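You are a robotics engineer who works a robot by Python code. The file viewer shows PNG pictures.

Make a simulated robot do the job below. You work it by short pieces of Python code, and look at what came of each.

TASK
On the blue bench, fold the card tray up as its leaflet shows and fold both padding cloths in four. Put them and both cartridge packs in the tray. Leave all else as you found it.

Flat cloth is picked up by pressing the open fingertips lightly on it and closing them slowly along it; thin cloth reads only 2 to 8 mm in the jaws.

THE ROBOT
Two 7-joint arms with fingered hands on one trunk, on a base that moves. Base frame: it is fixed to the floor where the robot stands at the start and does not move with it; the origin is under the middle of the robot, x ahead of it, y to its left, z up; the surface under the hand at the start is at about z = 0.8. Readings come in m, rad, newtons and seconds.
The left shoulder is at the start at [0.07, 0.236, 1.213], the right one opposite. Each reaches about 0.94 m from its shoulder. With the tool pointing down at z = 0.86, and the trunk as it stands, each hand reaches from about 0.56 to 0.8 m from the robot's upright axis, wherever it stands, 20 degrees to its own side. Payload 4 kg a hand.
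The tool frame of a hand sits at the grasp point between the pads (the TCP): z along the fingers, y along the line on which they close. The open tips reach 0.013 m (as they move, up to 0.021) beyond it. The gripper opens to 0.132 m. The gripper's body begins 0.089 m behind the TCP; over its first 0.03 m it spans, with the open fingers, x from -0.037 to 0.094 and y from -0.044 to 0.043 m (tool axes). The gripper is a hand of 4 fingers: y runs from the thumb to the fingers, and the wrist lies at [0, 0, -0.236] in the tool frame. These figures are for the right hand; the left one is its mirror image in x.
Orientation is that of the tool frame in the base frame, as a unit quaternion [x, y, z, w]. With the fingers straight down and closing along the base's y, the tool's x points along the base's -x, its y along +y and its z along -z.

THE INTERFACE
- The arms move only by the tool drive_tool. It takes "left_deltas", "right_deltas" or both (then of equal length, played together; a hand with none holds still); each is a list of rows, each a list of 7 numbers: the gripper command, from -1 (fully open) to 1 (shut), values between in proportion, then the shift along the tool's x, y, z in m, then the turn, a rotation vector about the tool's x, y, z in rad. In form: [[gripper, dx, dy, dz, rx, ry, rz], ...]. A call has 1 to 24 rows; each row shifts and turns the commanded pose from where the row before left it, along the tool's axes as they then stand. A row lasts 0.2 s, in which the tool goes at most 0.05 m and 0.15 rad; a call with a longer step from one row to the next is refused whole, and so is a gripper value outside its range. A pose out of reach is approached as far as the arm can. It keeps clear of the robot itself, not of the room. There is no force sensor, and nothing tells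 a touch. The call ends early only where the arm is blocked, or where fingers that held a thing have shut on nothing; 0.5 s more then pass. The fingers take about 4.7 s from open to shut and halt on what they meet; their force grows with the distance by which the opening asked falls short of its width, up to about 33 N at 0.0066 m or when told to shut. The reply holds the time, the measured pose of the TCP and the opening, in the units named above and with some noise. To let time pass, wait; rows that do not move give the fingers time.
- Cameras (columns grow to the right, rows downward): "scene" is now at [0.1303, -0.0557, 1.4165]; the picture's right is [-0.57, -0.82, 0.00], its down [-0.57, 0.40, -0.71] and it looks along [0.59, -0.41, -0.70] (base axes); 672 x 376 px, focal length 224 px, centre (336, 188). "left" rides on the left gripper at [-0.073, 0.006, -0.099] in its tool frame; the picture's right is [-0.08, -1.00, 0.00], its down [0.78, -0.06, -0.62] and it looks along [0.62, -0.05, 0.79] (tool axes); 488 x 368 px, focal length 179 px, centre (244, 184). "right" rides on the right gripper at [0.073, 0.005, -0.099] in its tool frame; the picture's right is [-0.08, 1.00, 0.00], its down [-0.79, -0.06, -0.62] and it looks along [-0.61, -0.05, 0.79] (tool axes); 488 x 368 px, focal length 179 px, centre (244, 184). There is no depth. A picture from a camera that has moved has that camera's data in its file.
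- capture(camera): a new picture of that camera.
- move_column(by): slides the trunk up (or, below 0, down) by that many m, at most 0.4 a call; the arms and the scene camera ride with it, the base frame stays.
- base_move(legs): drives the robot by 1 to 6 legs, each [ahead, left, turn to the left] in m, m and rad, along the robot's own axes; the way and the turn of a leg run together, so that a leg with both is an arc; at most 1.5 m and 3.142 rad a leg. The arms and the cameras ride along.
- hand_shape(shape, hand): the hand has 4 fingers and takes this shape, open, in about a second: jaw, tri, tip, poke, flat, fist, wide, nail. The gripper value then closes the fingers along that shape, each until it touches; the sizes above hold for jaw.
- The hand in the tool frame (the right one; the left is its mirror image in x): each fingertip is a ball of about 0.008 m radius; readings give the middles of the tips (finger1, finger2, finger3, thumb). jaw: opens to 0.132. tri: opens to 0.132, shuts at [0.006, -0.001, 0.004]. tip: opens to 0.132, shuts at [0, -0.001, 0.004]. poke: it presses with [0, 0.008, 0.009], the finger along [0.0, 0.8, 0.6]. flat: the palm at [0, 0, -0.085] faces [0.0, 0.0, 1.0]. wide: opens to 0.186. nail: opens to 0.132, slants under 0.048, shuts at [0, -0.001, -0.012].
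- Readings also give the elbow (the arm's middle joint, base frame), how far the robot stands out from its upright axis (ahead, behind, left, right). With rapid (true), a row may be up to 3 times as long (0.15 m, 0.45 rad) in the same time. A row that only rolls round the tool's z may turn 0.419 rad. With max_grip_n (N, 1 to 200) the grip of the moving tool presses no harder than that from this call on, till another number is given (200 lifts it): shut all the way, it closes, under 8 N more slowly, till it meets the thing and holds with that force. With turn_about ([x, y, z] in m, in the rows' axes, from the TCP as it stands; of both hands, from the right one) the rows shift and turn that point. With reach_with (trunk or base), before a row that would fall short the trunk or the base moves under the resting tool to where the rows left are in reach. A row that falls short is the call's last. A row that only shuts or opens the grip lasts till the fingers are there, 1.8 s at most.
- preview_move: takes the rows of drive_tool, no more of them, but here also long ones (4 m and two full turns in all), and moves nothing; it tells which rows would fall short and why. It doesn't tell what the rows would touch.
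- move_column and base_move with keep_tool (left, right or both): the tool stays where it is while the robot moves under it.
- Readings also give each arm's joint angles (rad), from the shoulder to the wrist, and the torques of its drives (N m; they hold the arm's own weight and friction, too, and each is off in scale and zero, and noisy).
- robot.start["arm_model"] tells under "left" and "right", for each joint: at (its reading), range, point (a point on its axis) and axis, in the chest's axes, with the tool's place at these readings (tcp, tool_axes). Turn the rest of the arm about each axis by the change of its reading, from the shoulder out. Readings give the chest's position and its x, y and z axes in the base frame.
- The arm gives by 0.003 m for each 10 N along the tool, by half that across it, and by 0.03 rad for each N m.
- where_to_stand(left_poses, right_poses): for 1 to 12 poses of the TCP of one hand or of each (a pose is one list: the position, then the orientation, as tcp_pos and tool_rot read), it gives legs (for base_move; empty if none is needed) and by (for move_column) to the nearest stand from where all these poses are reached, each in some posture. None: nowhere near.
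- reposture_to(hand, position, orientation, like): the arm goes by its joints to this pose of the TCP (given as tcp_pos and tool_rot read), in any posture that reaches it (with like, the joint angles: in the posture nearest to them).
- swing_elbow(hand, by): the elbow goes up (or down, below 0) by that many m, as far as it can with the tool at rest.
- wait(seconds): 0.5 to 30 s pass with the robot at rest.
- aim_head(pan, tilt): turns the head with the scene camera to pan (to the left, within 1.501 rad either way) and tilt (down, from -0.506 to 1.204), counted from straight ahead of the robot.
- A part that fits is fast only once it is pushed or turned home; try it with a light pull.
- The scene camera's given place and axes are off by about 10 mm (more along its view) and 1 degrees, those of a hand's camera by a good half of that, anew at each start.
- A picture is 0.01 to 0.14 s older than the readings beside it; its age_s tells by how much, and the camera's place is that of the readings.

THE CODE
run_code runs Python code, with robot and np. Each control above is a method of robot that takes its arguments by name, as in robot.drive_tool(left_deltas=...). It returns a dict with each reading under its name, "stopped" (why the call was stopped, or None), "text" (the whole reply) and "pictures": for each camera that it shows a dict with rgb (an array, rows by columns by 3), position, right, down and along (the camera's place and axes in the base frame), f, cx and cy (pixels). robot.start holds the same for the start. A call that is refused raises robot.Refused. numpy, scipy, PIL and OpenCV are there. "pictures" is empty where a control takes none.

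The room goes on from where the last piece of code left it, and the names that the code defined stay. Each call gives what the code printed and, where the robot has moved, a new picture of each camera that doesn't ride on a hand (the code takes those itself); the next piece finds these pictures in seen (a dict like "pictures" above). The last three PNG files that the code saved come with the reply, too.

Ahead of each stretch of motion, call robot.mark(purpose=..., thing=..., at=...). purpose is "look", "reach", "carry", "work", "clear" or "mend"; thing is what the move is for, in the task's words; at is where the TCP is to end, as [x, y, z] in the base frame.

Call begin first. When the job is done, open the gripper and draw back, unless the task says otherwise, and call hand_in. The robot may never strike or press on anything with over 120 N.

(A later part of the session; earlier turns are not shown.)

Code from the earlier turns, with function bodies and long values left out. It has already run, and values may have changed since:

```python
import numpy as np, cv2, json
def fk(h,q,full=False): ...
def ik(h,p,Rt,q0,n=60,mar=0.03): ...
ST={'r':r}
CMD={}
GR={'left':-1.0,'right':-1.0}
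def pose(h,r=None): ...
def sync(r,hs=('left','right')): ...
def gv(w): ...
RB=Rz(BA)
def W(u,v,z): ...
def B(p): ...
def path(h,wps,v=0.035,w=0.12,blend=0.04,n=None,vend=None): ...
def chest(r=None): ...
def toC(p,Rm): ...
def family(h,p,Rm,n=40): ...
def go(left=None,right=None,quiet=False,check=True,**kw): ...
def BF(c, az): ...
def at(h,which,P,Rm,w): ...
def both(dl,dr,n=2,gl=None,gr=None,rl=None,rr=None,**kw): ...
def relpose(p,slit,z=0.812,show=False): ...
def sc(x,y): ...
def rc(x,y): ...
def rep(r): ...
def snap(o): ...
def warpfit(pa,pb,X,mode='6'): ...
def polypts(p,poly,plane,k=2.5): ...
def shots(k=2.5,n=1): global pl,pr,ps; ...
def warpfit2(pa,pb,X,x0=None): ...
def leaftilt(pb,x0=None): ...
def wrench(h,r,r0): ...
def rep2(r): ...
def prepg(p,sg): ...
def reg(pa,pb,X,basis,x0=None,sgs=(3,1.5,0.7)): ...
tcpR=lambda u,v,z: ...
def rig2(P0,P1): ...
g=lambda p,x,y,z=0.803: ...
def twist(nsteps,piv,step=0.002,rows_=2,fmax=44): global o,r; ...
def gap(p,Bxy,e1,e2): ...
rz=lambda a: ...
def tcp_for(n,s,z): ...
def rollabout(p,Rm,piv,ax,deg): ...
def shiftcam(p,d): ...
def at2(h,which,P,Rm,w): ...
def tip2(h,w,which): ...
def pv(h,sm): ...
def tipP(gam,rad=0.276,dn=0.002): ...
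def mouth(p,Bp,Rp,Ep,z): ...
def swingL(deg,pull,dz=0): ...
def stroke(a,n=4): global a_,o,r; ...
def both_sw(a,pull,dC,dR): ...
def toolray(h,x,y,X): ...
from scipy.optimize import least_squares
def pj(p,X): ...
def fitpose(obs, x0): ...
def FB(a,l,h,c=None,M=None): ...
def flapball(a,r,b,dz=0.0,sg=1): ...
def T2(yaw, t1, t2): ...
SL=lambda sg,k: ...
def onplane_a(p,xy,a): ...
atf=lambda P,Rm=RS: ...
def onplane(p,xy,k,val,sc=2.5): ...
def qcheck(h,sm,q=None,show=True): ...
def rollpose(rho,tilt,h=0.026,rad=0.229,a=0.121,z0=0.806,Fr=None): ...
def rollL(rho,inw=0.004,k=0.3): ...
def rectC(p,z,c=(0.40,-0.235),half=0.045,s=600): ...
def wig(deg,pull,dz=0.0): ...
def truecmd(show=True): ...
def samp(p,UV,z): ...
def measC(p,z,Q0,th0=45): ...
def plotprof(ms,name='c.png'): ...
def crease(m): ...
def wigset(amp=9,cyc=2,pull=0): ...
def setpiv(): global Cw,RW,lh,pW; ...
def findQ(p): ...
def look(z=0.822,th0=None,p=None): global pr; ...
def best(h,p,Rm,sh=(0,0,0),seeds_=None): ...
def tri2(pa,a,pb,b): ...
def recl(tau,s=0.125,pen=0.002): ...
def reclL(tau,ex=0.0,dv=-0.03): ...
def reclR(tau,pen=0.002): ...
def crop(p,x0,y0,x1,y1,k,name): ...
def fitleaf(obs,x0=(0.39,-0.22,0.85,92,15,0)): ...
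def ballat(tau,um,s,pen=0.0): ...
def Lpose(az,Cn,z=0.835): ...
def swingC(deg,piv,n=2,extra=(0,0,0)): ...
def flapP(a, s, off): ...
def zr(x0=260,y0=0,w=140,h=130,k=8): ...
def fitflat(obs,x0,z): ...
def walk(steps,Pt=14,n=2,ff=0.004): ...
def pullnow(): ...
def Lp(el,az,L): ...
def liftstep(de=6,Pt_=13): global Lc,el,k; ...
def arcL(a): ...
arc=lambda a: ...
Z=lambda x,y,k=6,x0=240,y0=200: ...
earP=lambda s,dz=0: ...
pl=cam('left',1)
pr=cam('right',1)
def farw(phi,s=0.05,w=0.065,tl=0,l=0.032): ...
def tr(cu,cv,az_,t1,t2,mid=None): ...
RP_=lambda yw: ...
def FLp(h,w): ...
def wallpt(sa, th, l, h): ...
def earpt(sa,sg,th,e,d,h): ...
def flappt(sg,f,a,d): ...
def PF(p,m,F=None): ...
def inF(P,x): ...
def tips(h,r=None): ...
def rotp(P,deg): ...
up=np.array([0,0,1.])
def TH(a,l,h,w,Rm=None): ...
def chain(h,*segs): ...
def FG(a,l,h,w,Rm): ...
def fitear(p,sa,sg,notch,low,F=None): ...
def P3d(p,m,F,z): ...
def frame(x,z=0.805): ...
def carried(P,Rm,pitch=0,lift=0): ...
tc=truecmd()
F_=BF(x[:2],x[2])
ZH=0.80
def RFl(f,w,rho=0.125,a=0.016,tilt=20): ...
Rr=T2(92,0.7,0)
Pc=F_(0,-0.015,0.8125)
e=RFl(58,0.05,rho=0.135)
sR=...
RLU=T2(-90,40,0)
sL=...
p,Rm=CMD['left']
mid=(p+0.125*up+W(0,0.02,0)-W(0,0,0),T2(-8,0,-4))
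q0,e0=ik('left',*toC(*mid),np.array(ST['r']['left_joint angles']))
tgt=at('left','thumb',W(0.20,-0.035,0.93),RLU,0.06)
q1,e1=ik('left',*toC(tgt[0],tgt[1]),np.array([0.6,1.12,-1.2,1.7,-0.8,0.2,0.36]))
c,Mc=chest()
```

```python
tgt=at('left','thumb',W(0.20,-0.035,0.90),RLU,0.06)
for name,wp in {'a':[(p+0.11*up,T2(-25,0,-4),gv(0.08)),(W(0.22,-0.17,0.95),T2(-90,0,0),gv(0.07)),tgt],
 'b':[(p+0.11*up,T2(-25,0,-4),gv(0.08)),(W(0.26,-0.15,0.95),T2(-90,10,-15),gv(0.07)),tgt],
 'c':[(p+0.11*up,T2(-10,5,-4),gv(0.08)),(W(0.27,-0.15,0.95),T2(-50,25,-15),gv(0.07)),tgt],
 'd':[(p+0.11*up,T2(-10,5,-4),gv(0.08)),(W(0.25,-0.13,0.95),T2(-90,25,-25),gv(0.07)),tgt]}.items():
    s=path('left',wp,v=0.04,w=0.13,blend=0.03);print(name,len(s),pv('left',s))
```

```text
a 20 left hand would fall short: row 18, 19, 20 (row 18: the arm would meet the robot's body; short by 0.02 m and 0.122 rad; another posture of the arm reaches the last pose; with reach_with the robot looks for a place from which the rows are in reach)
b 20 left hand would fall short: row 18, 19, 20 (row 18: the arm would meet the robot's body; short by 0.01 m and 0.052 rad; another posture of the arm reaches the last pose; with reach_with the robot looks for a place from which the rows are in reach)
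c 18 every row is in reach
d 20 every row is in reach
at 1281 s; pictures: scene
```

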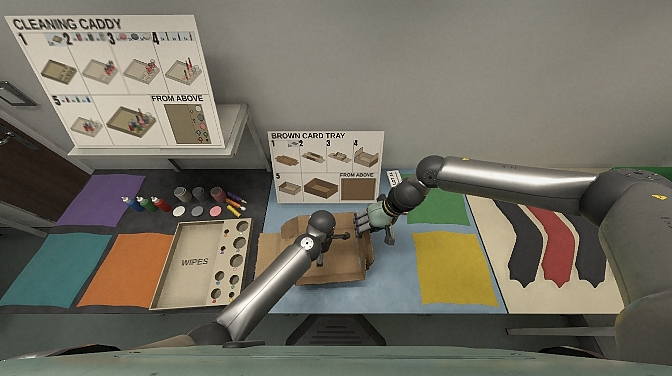

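```python
sL=[(p,Rm,GR['left'])]*2+path('left',[(p+0.11*up,T2(-10,5,-4),gv(0.08)),(W(0.27,-0.15,0.95),T2(-50,25,-15),gv(0.07)),tgt],v=0.04,w=0.13,blend=0.03)
sR=path('right',[e,(e[0]+0.06*up,T2(93,12,0),gv(0.06)),(Pc+0.15*up,Rr,gv(0.09)),(Pc+0.007*up,Rr,gv(0.10))],n=22,blend=0.03)
robot.mark(purpose='reach',thing='card tray: left flap, with the right hand on the base',at=list(Pc))
r=go(left=sL,right=sR,quiet=False);rep(r);shots()
```

```text
t 1286.8 stopped None
left [0.4191 0.1121 0.9289] err mm [ 1.4 -1.2  0.4] rot [ 0.01   0.016 -0.003] w 0.0611 q [ 0.08  0.71 -0.19  1.6  -1.46 -0.17  0.1 ] tau [6.91, 12.64, 2.8, 7.93, -0.01, 0.37, -0.02]
right [ 0.3883 -0.1032  0.8175] err mm [-1.2 -3.  -2. ] rot [-0.002  0.005  0.002] w 0.0996 q [ 1.1   0.08 -2.04  1.32 -0.96 -0.33  1.21] tau [17.34, -1.86, 6.41, 2.3, -0.18, 0.0, -0.13]
l at [ 0.2016 -0.0636  0.9289] err [ 1.6 -0.9  0.4] F [  5.  -20.8 -15. ] tip 32.2 | r at [ 0.2061 -0.2811  0.8175] err [-0.7 -3.1 -2. ] F [ -1.8   0.3 -21.9] tip 55.9 |  None
at 1287 s; pictures: scene, r.png, l.png
```

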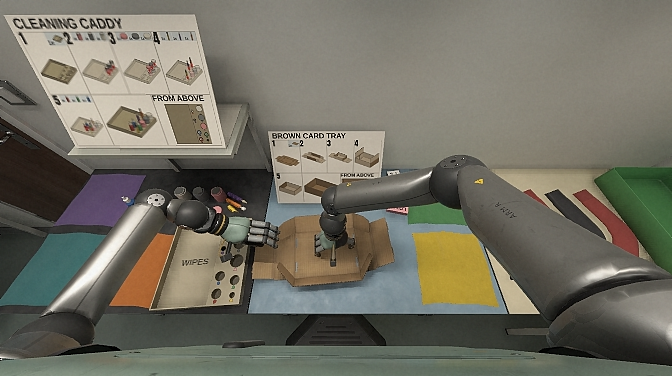

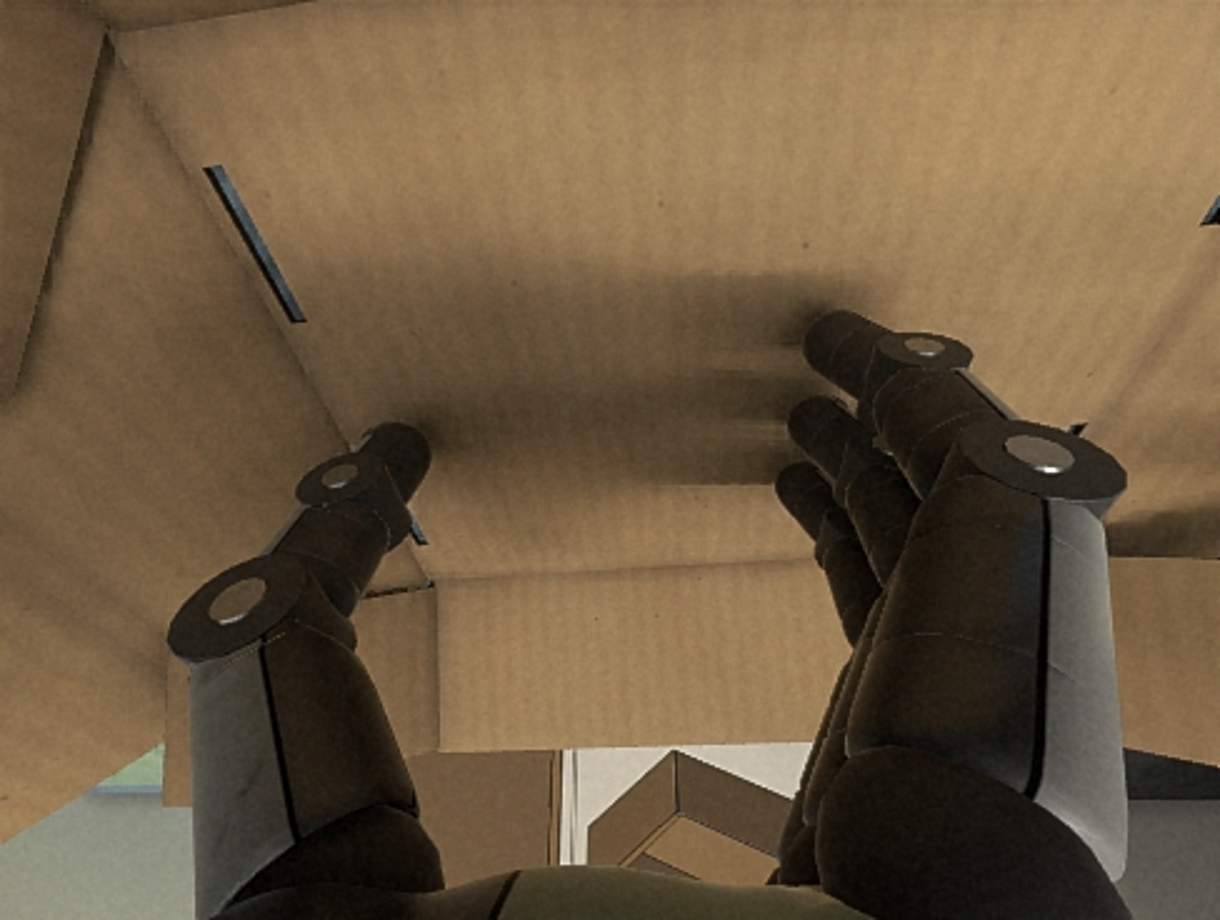

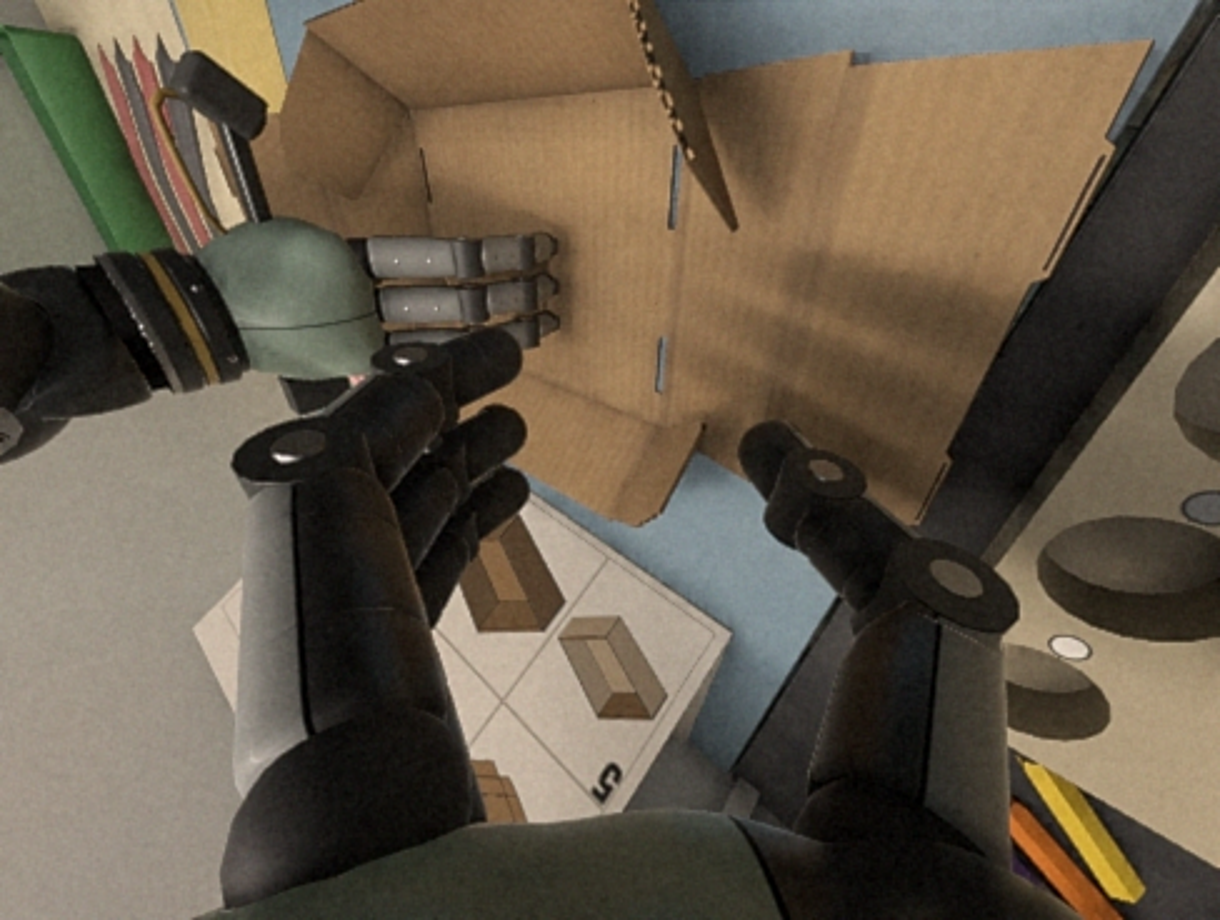

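```python
sync(r)
obs2=[(pr,2.5,(298,321),SL(-1,2)),(pr,2.5,(212,167),SL(-1,3)),(pr,2.5,(422,543),SL(-1,0)),(pr,2.5,(1080,424),SL(1,1)),(pr,2.5,(1209,224),SL(1,2))]
x2=fitflat(obs2,(0.21,-0.26,93),0.8015);print([inF(t,x2).tolist() for t in tips('right')])
p,Rm=CMD['right'];d=W(0,-1,0)-W(0,0,0)
sR=chain('right',([(p+0.113*d,Rm,GR['right'])],dict(v=0.018)),([(p+0.105*d,Rm,GR['right']),(p+0.105*d-0.014*up,Rm,GR['right'])],dict(n=4,blend=0.002)))
sL=[CMD['left']+(GR['left'],)]*5+path('left',[at('left','thumb',W(0.20,-0.035,0.85),RLU,0.06)],n=6)
robot.mark(purpose='carry',thing='card tray: shift clear of the caddy',at=list(sR[-1][0]))
r=go(left=sL,right=sR,quiet=True);rep(r);shots()
```

```text
flat [ 0.1934 -0.2485 92.687 ] rms 1.51
[[-0.0113, 0.0253, 0.007], [0.0123, 0.0252, 0.0072], [0.0345, 0.0247, 0.0059], [0.0103, -0.0917, 0.0066]]
l at [ 0.2    -0.0625  0.8793] err [-0.   0.2  0.8] F [  6.2 -21.3 -16.8] tip 32.2 | r at [ 0.2066 -0.3855  0.8143] err [ 0.4  0.6 10.8] F [-5.9 -3.1 11.4] tip 58.2 |  None
at 1291 s; pictures: scene, r.png, l.png
```

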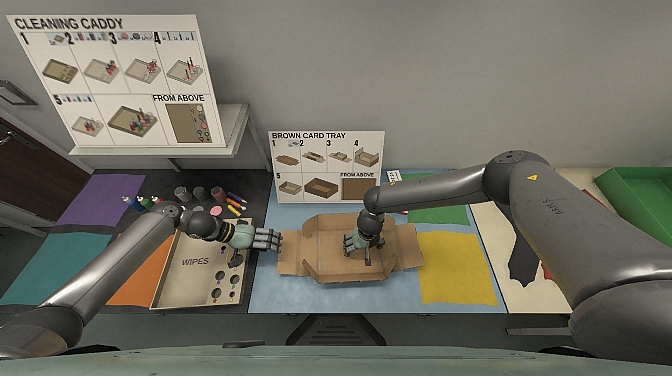

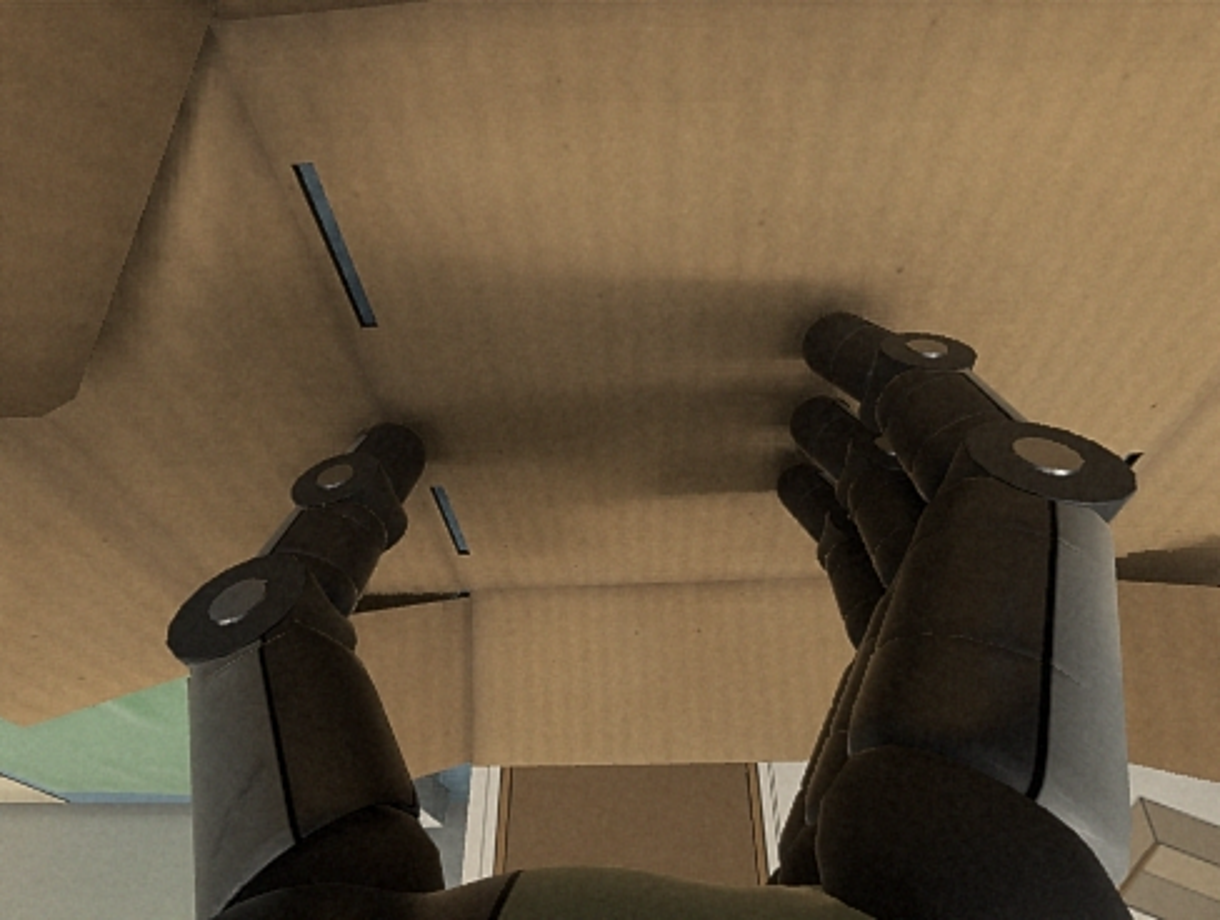

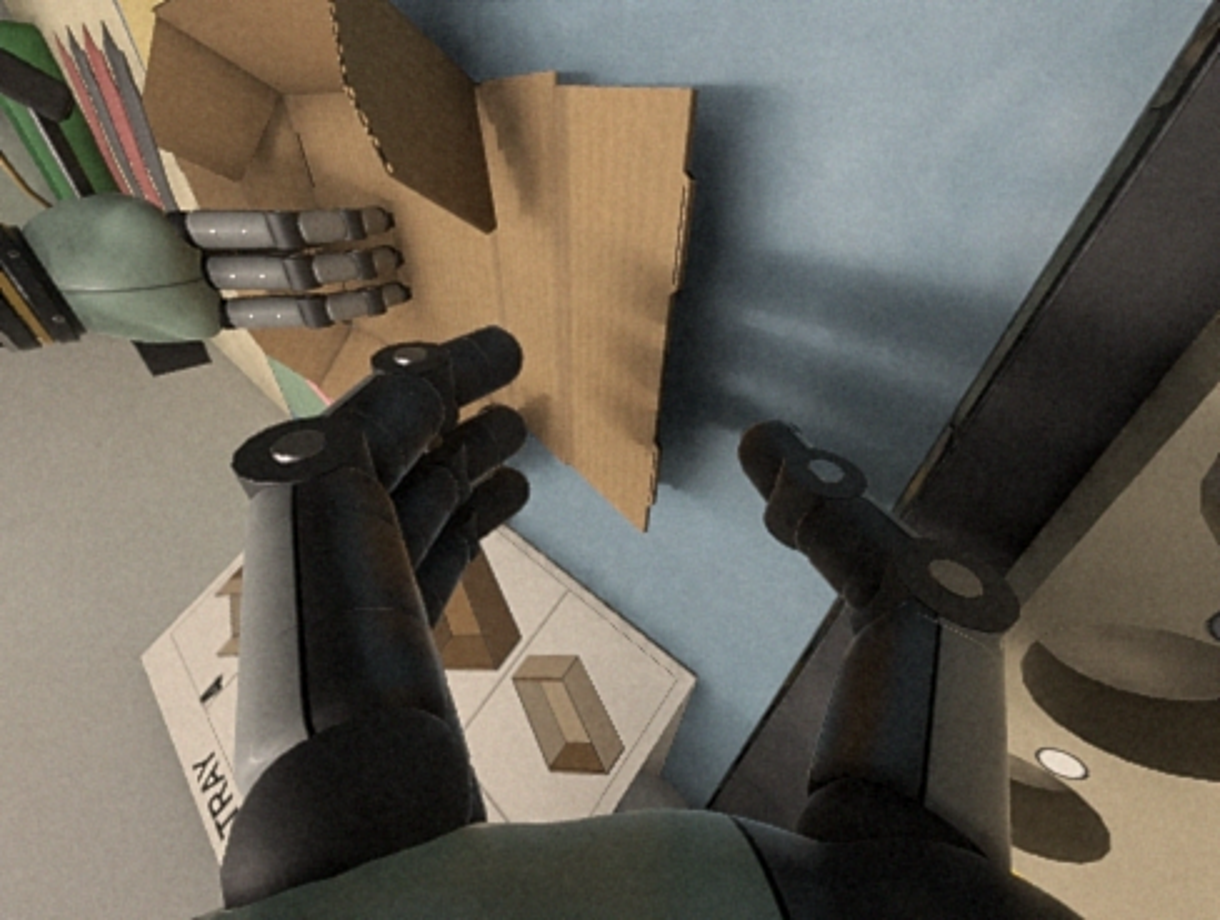

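```python
obs2=[(pr,2.5,(370,326),SL(-1,2)),(pr,2.5,(302,164),SL(-1,3)),(pr,2.5,(463,553),SL(-1,0)),(pr,2.5,(436,487),SL(-1,1)),(pr,2.5,(1138,453),SL(1,1))]
x2=fitflat(obs2,(0.21,-0.33,93),0.8015);F2=BF(x2[:2],x2[2]);print([inF(t,x2).tolist() for t in tips('right')])
for f in (15,25,35,45): print(f,P3d(pr,flappt(-1,f,0.081,0.146),F2,0.8015))
def fitflap(p,sg,pts,x0,z):
    def res(y):
        F=BF(y[:2],y[2]);o=[]
        for xy,(a,d) in pts:
            m=flappt(sg,y[3],a,d) if d is not None else a
            o.append(pj(p,F(m[0],m[1],z+m[2]))*2.5-np.array(xy))
        return np.concatenate(o)
    s=least_squares(res,x0,x_scale=[.01,.01,1,1]);print('flapfit',s.x.round(4),np.abs(s.fun).max().round(1));return s.x
y=fitflap(pl,1,[((694,88),(-0.081,0.146)),((647,530),(0.081,0.146)),((556,72),(-0.0875,0.07)),((478,84),(-0.0875,0)),((313,186),(SL(-1,2),None)),((296,132),(SL(-1,3),None))],(0.2,-0.33,92,10),0.805)
```

```text
flat [ 0.1992 -0.3335 90.3855] rms 1.76
[[-0.0183, 0.0049, 0.004], [0.0057, 0.0063, 0.0043], [0.0277, 0.0073, 0.0038], [0.0102, -0.1131, 0.0027]]
15 [ 37. 692.]
25 [-13. 772.]
35 [-57. 867.]
45 [-88. 978.]
flapfit [ 0.2104 -0.3362 92.1293 12.8528] 11.4
at 1291 s; pictures: none, as the robot has not moved
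```

```python
F_=BF((0.207,-0.335),91.5);az=91.5
p,Rm=CMD['right'];dl=-0.026*d
sR=path('right',[(p+0.016*up,Rm,GR['right']),(p+0.016*up+dl,Rm,GR['right']),(p+0.002*up+dl,Rm,GR['right'])],n=7,blend=0.003)
RLU=T2(az-180,40,0)
sL=chain('left',([at('left','thumb',F_(0,0.292,0.8165),RLU,0.06)],dict(n=7)),([at('left','thumb',F_(0,0.236,0.8165),RLU,0.06)],dict(n=5)))
robot.mark(purpose='reach',thing='card tray: under the left flap',at=list(sL[-1][0]))
r=go(left=sL,right=sR,quiet=True);rep(r);shots()
```

```text
l at [ 0.2018 -0.127   0.8455] err [ 0.2 -0.3  0.5] F [  6.1 -19.4 -15.1] tip 32.2 | r at [ 0.207  -0.3595  0.8138] err [0.8 0.6 8.3] F [-3.2 -1.3  2.1] tip 57.5 |  None
at 1294 s; pictures: scene, r.png, l.png
```

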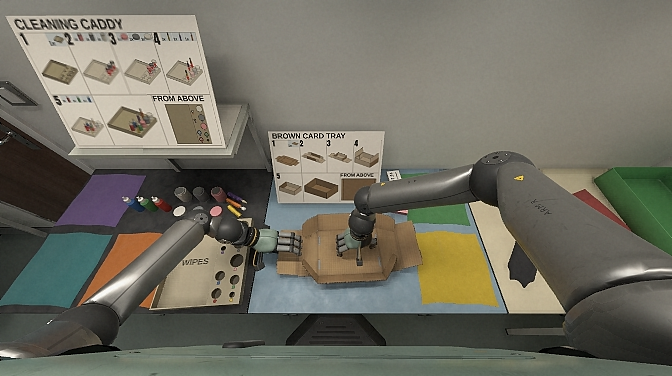

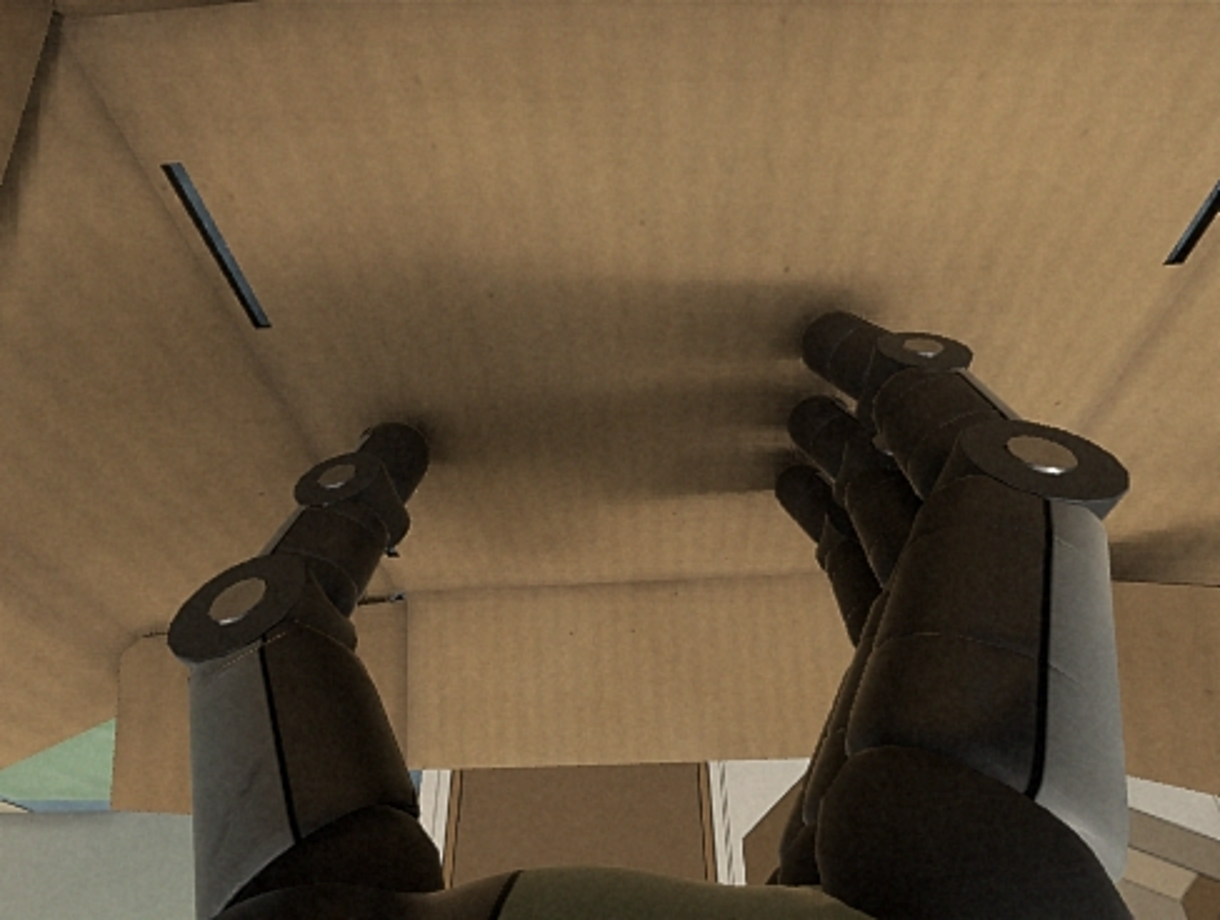

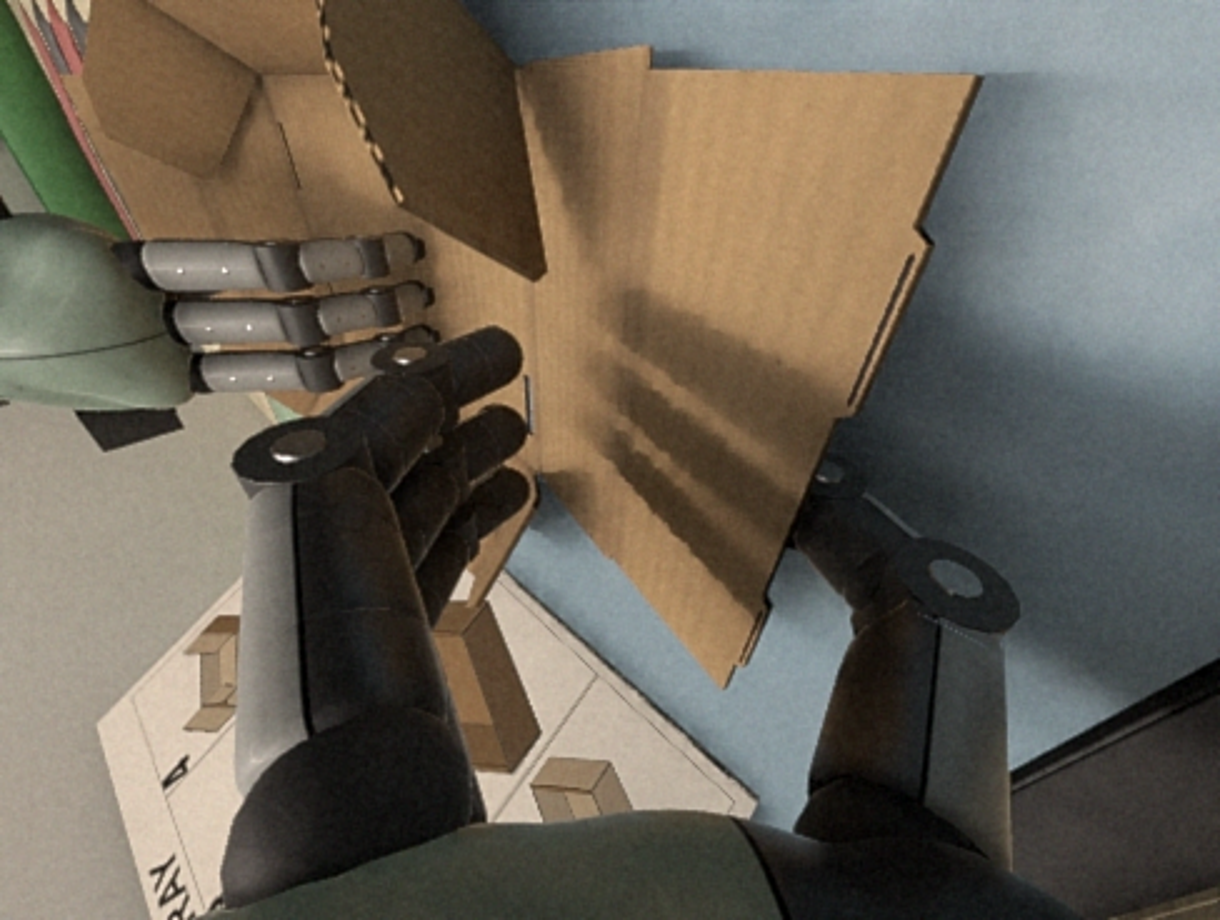

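```python
def LFl(f,w,rho=0.12,a=0.0,tilt=None,zh=0.8035):
    t=np.radians(f);l=0.114+rho*np.cos(t)+0.0105*np.sin(t);z=zh+rho*np.sin(t)-0.0105*np.cos(t)
    return at('left','thumb',F_(a,l,z),T2(az-180,40-15*(f-12)/90 if tilt is None else tilt,0),w)
wps=[LFl(f,0.06-0.035*min(1,(f-12)/70),rho=0.122-0.02*max(0,f-50)/53) for f in (22,32,42,52,62,72,82,92,103)]
s=path('left',wps,v=0.02,blend=0.01);print(len(s),pv('left',s))
robot.mark(purpose='work',thing='card tray: raise the left flap',at=list(s[-1][0]))
try: r=go(left=s,quiet=True)
except RuntimeError as e: print(e)
r=ST['r'];rep(r);shots()
```

```text
11 every row is in reach
l at [ 0.2049 -0.2517  0.9199] err [0.  0.3 1.8] F [-0.3 -6.2 -2.1] tip 17.1 | r at [ 0.2069 -0.3598  0.8138] err [0.8 0.3 8.3] F [-3.4 -1.7  2. ] tip 56.0 |  None
at 1296 s; pictures: scene, r.png, l.png
```

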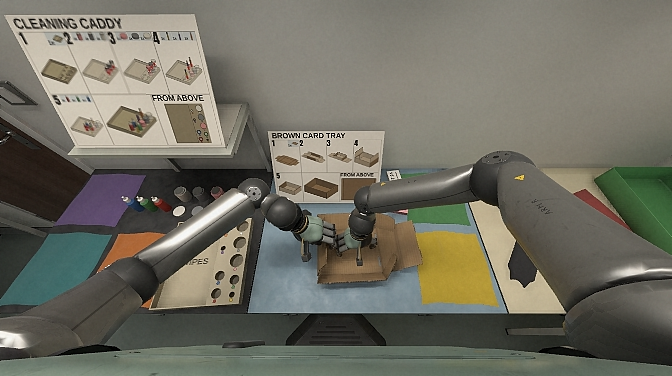

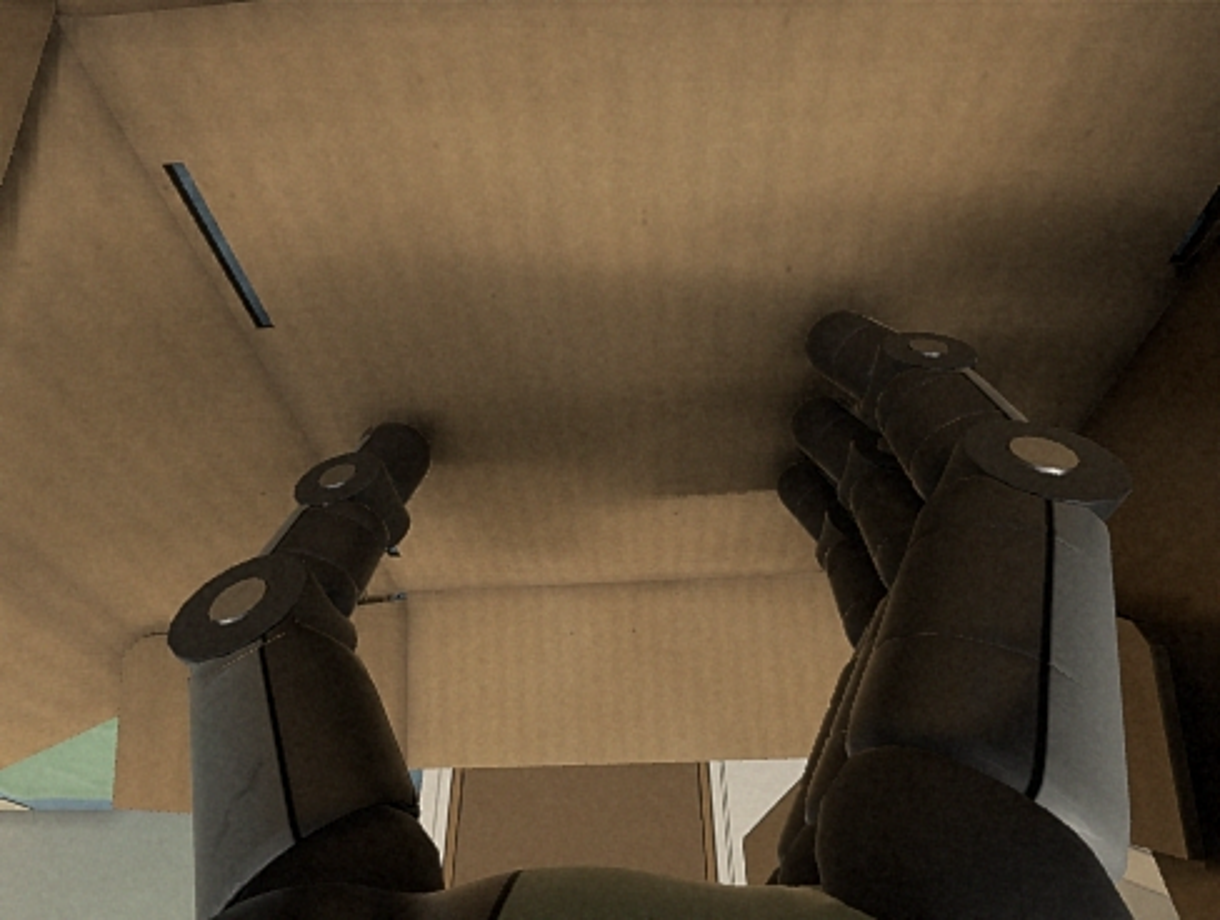

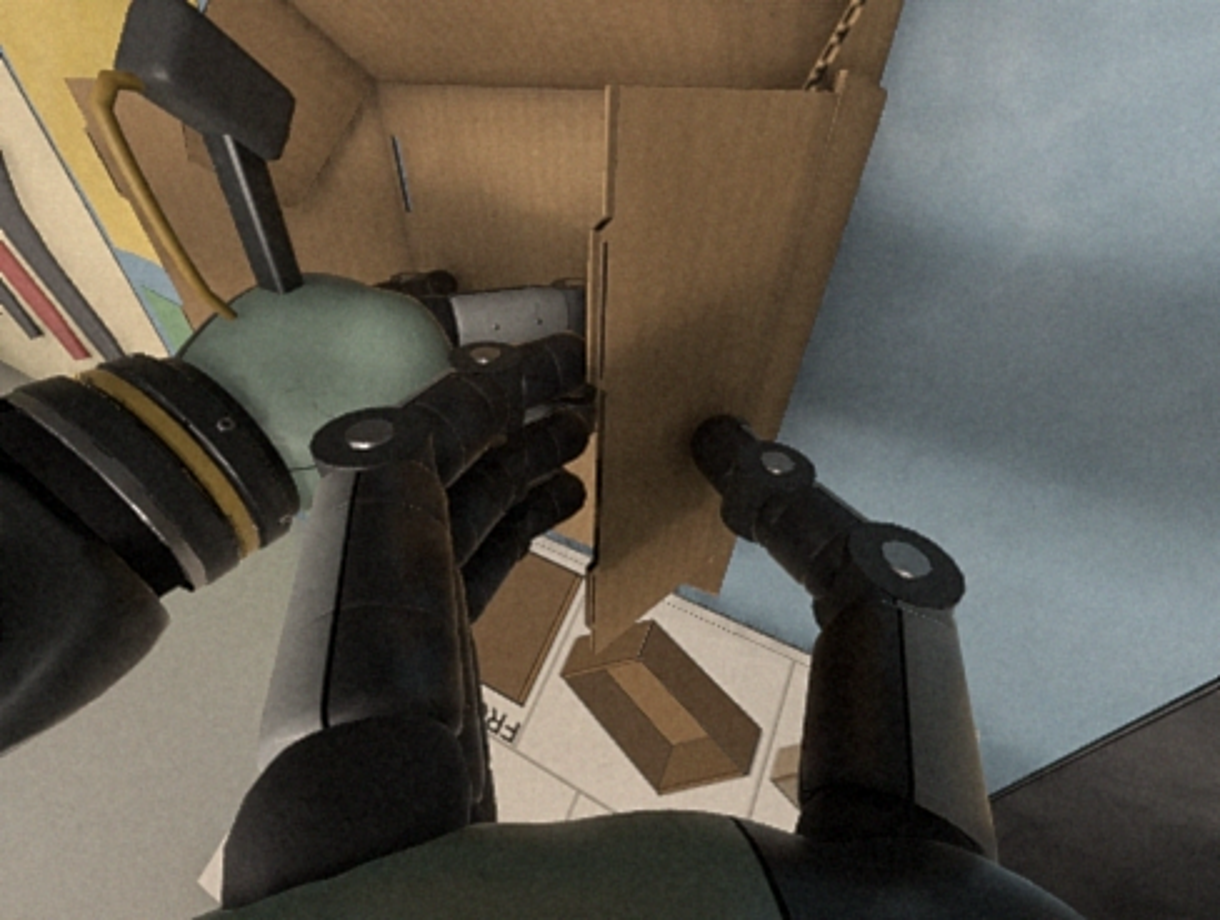

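```python
def LP(a,z,w,l=0.114+0.0105,tilt=8): return at('left','thumb',F_(a,l,0.8035+z),T2(az-180,tilt,0),w)
robot.mark(purpose='reach',thing='card tray: far-left corner',at=list(LP(0.043,0.06,0.016)[0]))
s=path('left',[LP(0.043,0.098,0.018,l=0.122)],v=0.015,w=0.08)
r=go(left=s,quiet=True);rep(r);shots()
```

```text
l at [ 0.2474 -0.2294  0.9096] err [0.1 0.3 1.6] F [-2.1 -4.1 -2.8] tip 10.6 | r at [ 0.207  -0.3595  0.8139] err [0.8 0.6 8.4] F [-3.2 -1.3  2.5] tip 57.1 |  None
at 1298 s; pictures: scene, r.png, l.png
```

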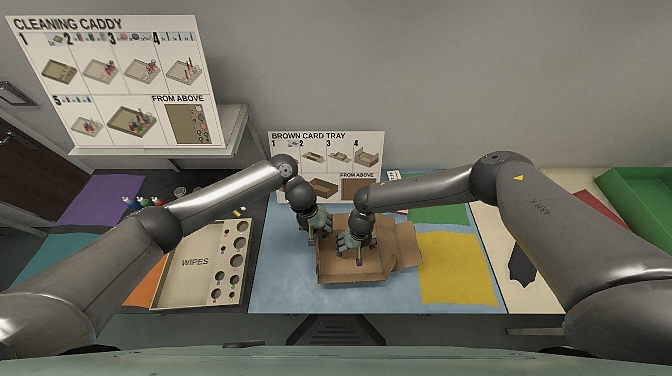

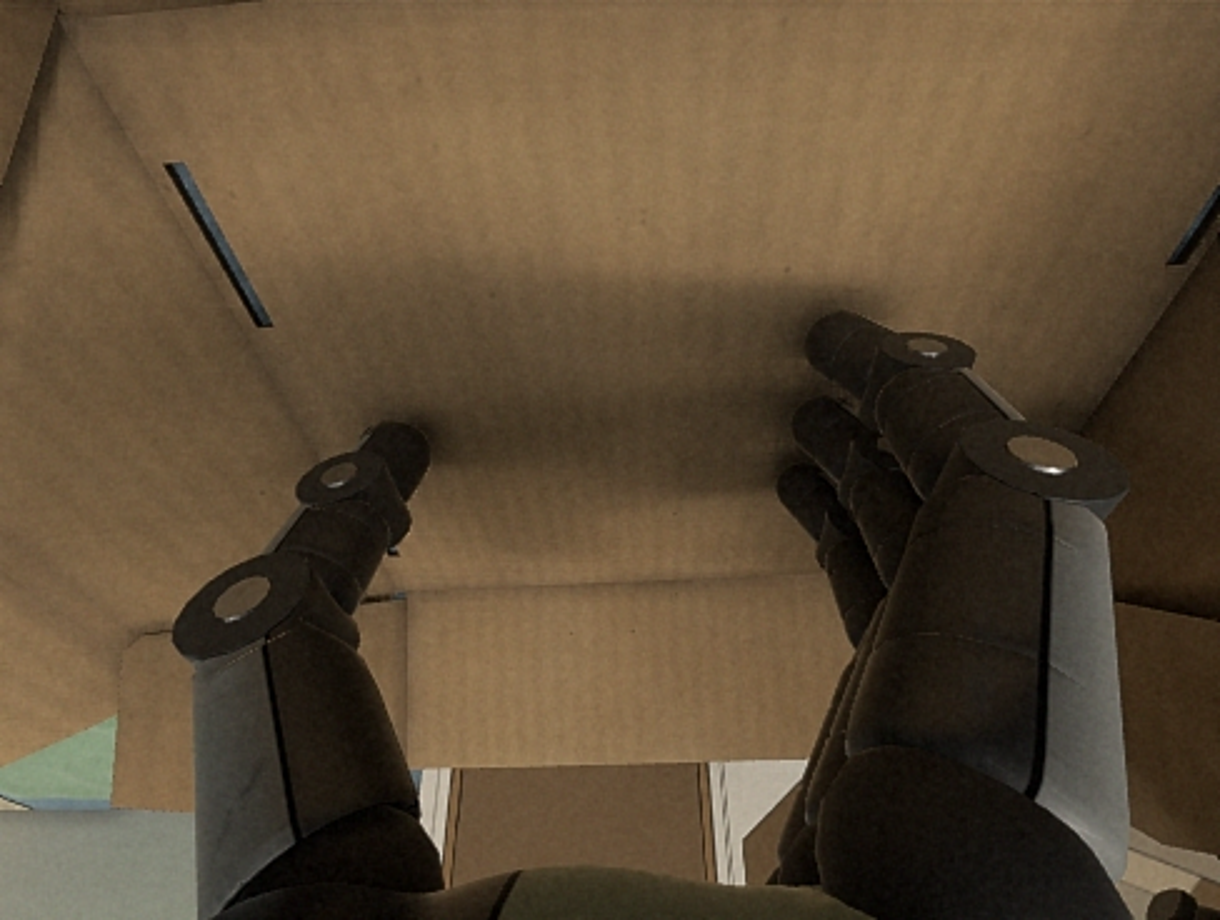

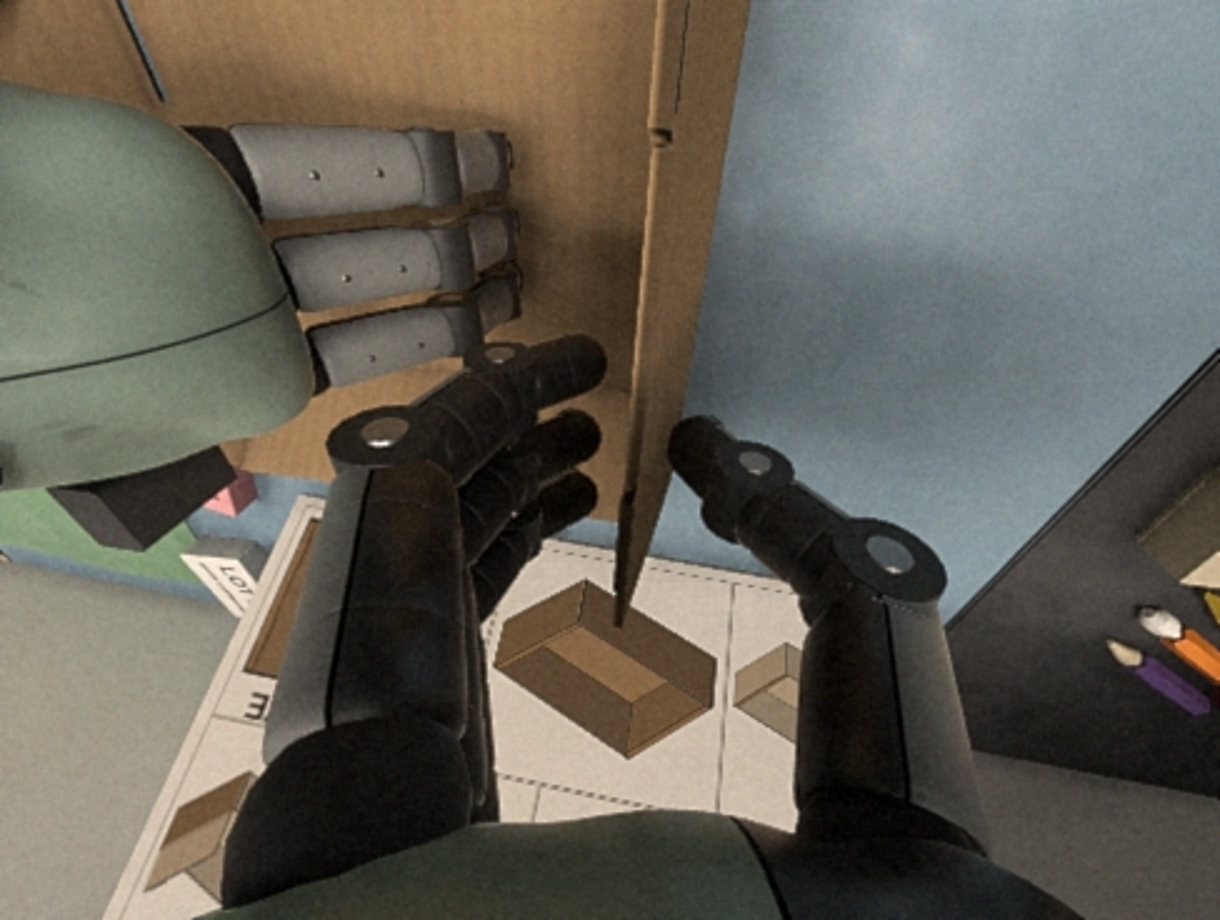

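```python
s=path('left',[LP(0.043,0.061,0.016,l=0.1235)],n=5);print(pv('left',s))
r=go(left=s,quiet=True);rep(r);print(np.round(r['left_fingertips'],4));shots()
```

```text
every row is in reach
l at [ 0.2477 -0.2264  0.8727] err [0.5 0.8 1.8] F [-1.8 -2.1 -0.2] tip 9.8 | r at [ 0.2069 -0.3584  0.8135] err [0.8 1.7 8. ] F [-3.3 -0.1  2.3] tip 59.2 |  None
[[-0.0226  0.0161  0.0055]
 [ 0.      0.0161  0.0056]
 [ 0.0227  0.016   0.0043]
 [-0.0005 -0.018   0.0039]]
at 1300 s; pictures: scene, r.png, l.png
```

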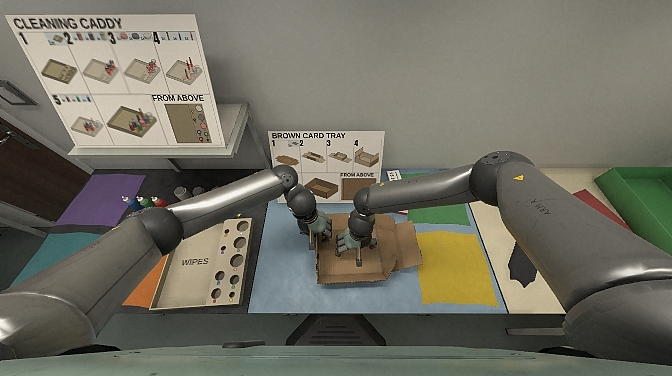

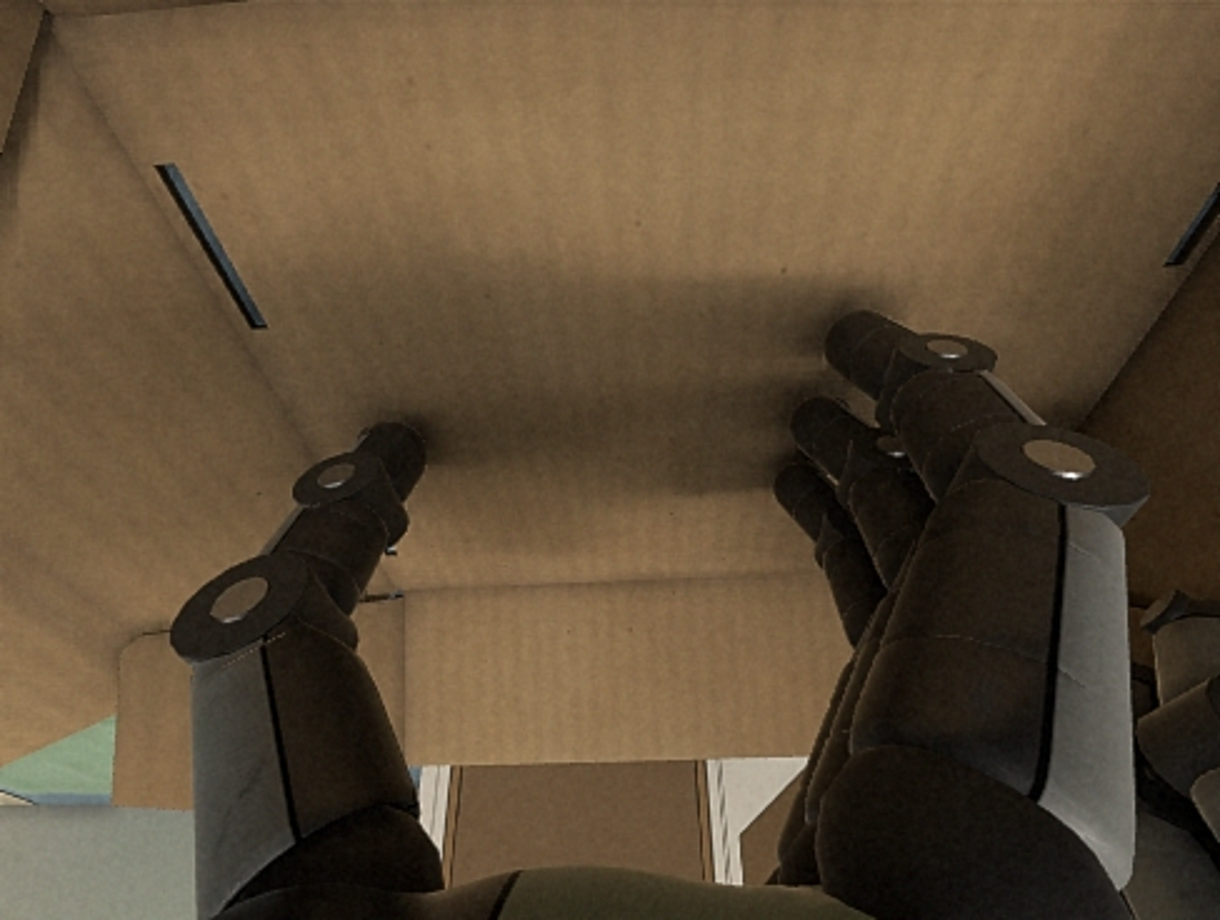

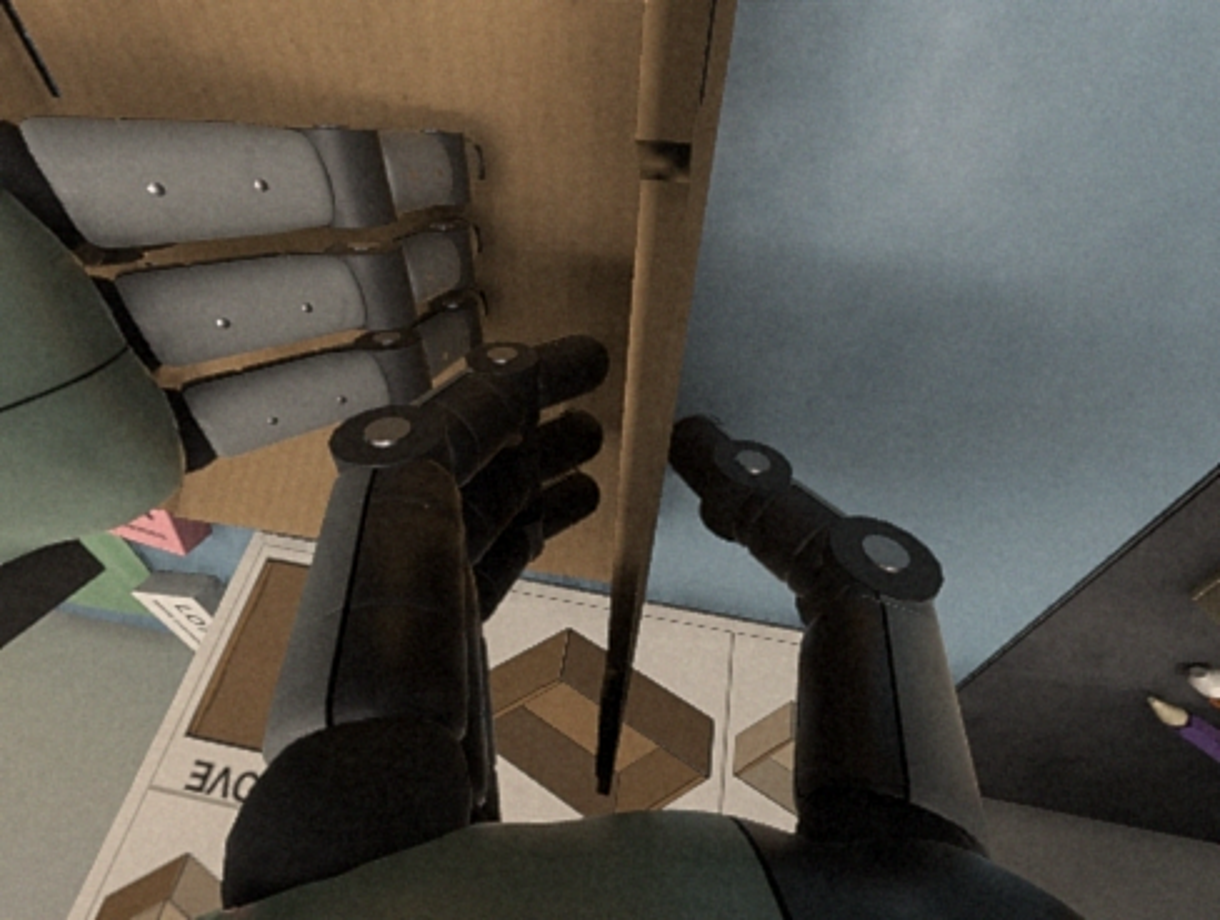

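```python
e=LP(0.043,0.057,0.006,l=0.1235,tilt=5)
r=go(left=[(e[0],e[1],gv(0.016)),(e[0],e[1],1.0)],quiet=True,max_grip_n=20);rep(r);print(r['left_gripper_width'],np.round(r['left_fingertips'],4))
FR_=BF((0.1995,-0.3335),90.5)
def RG(a,l,h,w,t): return at('right','f2',FR_(a,l,0.8095+h),T2(180.5,t,0),w)
p,Rm=CMD['right']
wps=[(p+0.02*up,Rm,GR['right']),(FR_(0.0,-0.04,0.875),T2(125,0,0),gv(0.105)),RG(0.0,-0.035,0.06,0.132,-12),RG(0.0,-0.035,0.004,0.132,-12)]
s=path('right',wps,v=0.03,blend=0.015);print(len(s),pv('right',s+path('right',[RG(0,-0.035,-0.008,0.085,-20)],n=1)))
```

```text
l at [ 0.2476 -0.2212  0.8659] err [0.5 1.4 0.3] F [-1.9 -2.2 -3.1] tip 4.6 | r at [ 0.2071 -0.3589  0.8137] err [0.9 1.2 8.2] F [-3.7 -0.4  2.1] tip 57.2 |  None
0.0039 [[-0.0238  0.0022  0.0039]
 [-0.0003  0.0051  0.0038]
 [ 0.0232  0.0045  0.0044]
 [-0.0006 -0.0132  0.0026]]
18 every row is in reach
at 1301 s; pictures: scene
```

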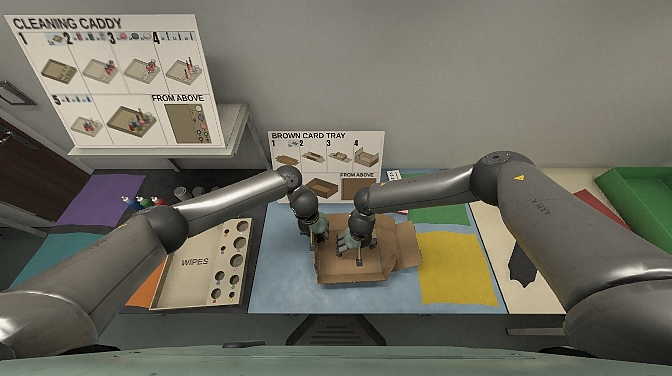

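```python
wps[0]=(p+0.02*up+0.008*d,Rm,GR['right'])
s=path('right',wps,v=0.03,blend=0.015)
robot.mark(purpose='reach',thing='card tray: far wall',at=list(s[-1][0]))
r=go(right=s,quiet=True);rep(r);shots()
```

```text
l at [ 0.248  -0.2226  0.8664] err [ 0.9 -0.1  0.8] F [-1.4 -4.2 -2.3] tip 4.6 | r at [ 0.2715 -0.3686  0.8336] err [ 0.4 -0.7 -0.2] F [ -1.7   0.7 -16.7] tip 71.7 |  None
at 1306 s; pictures: scene, r.png, l.png
```

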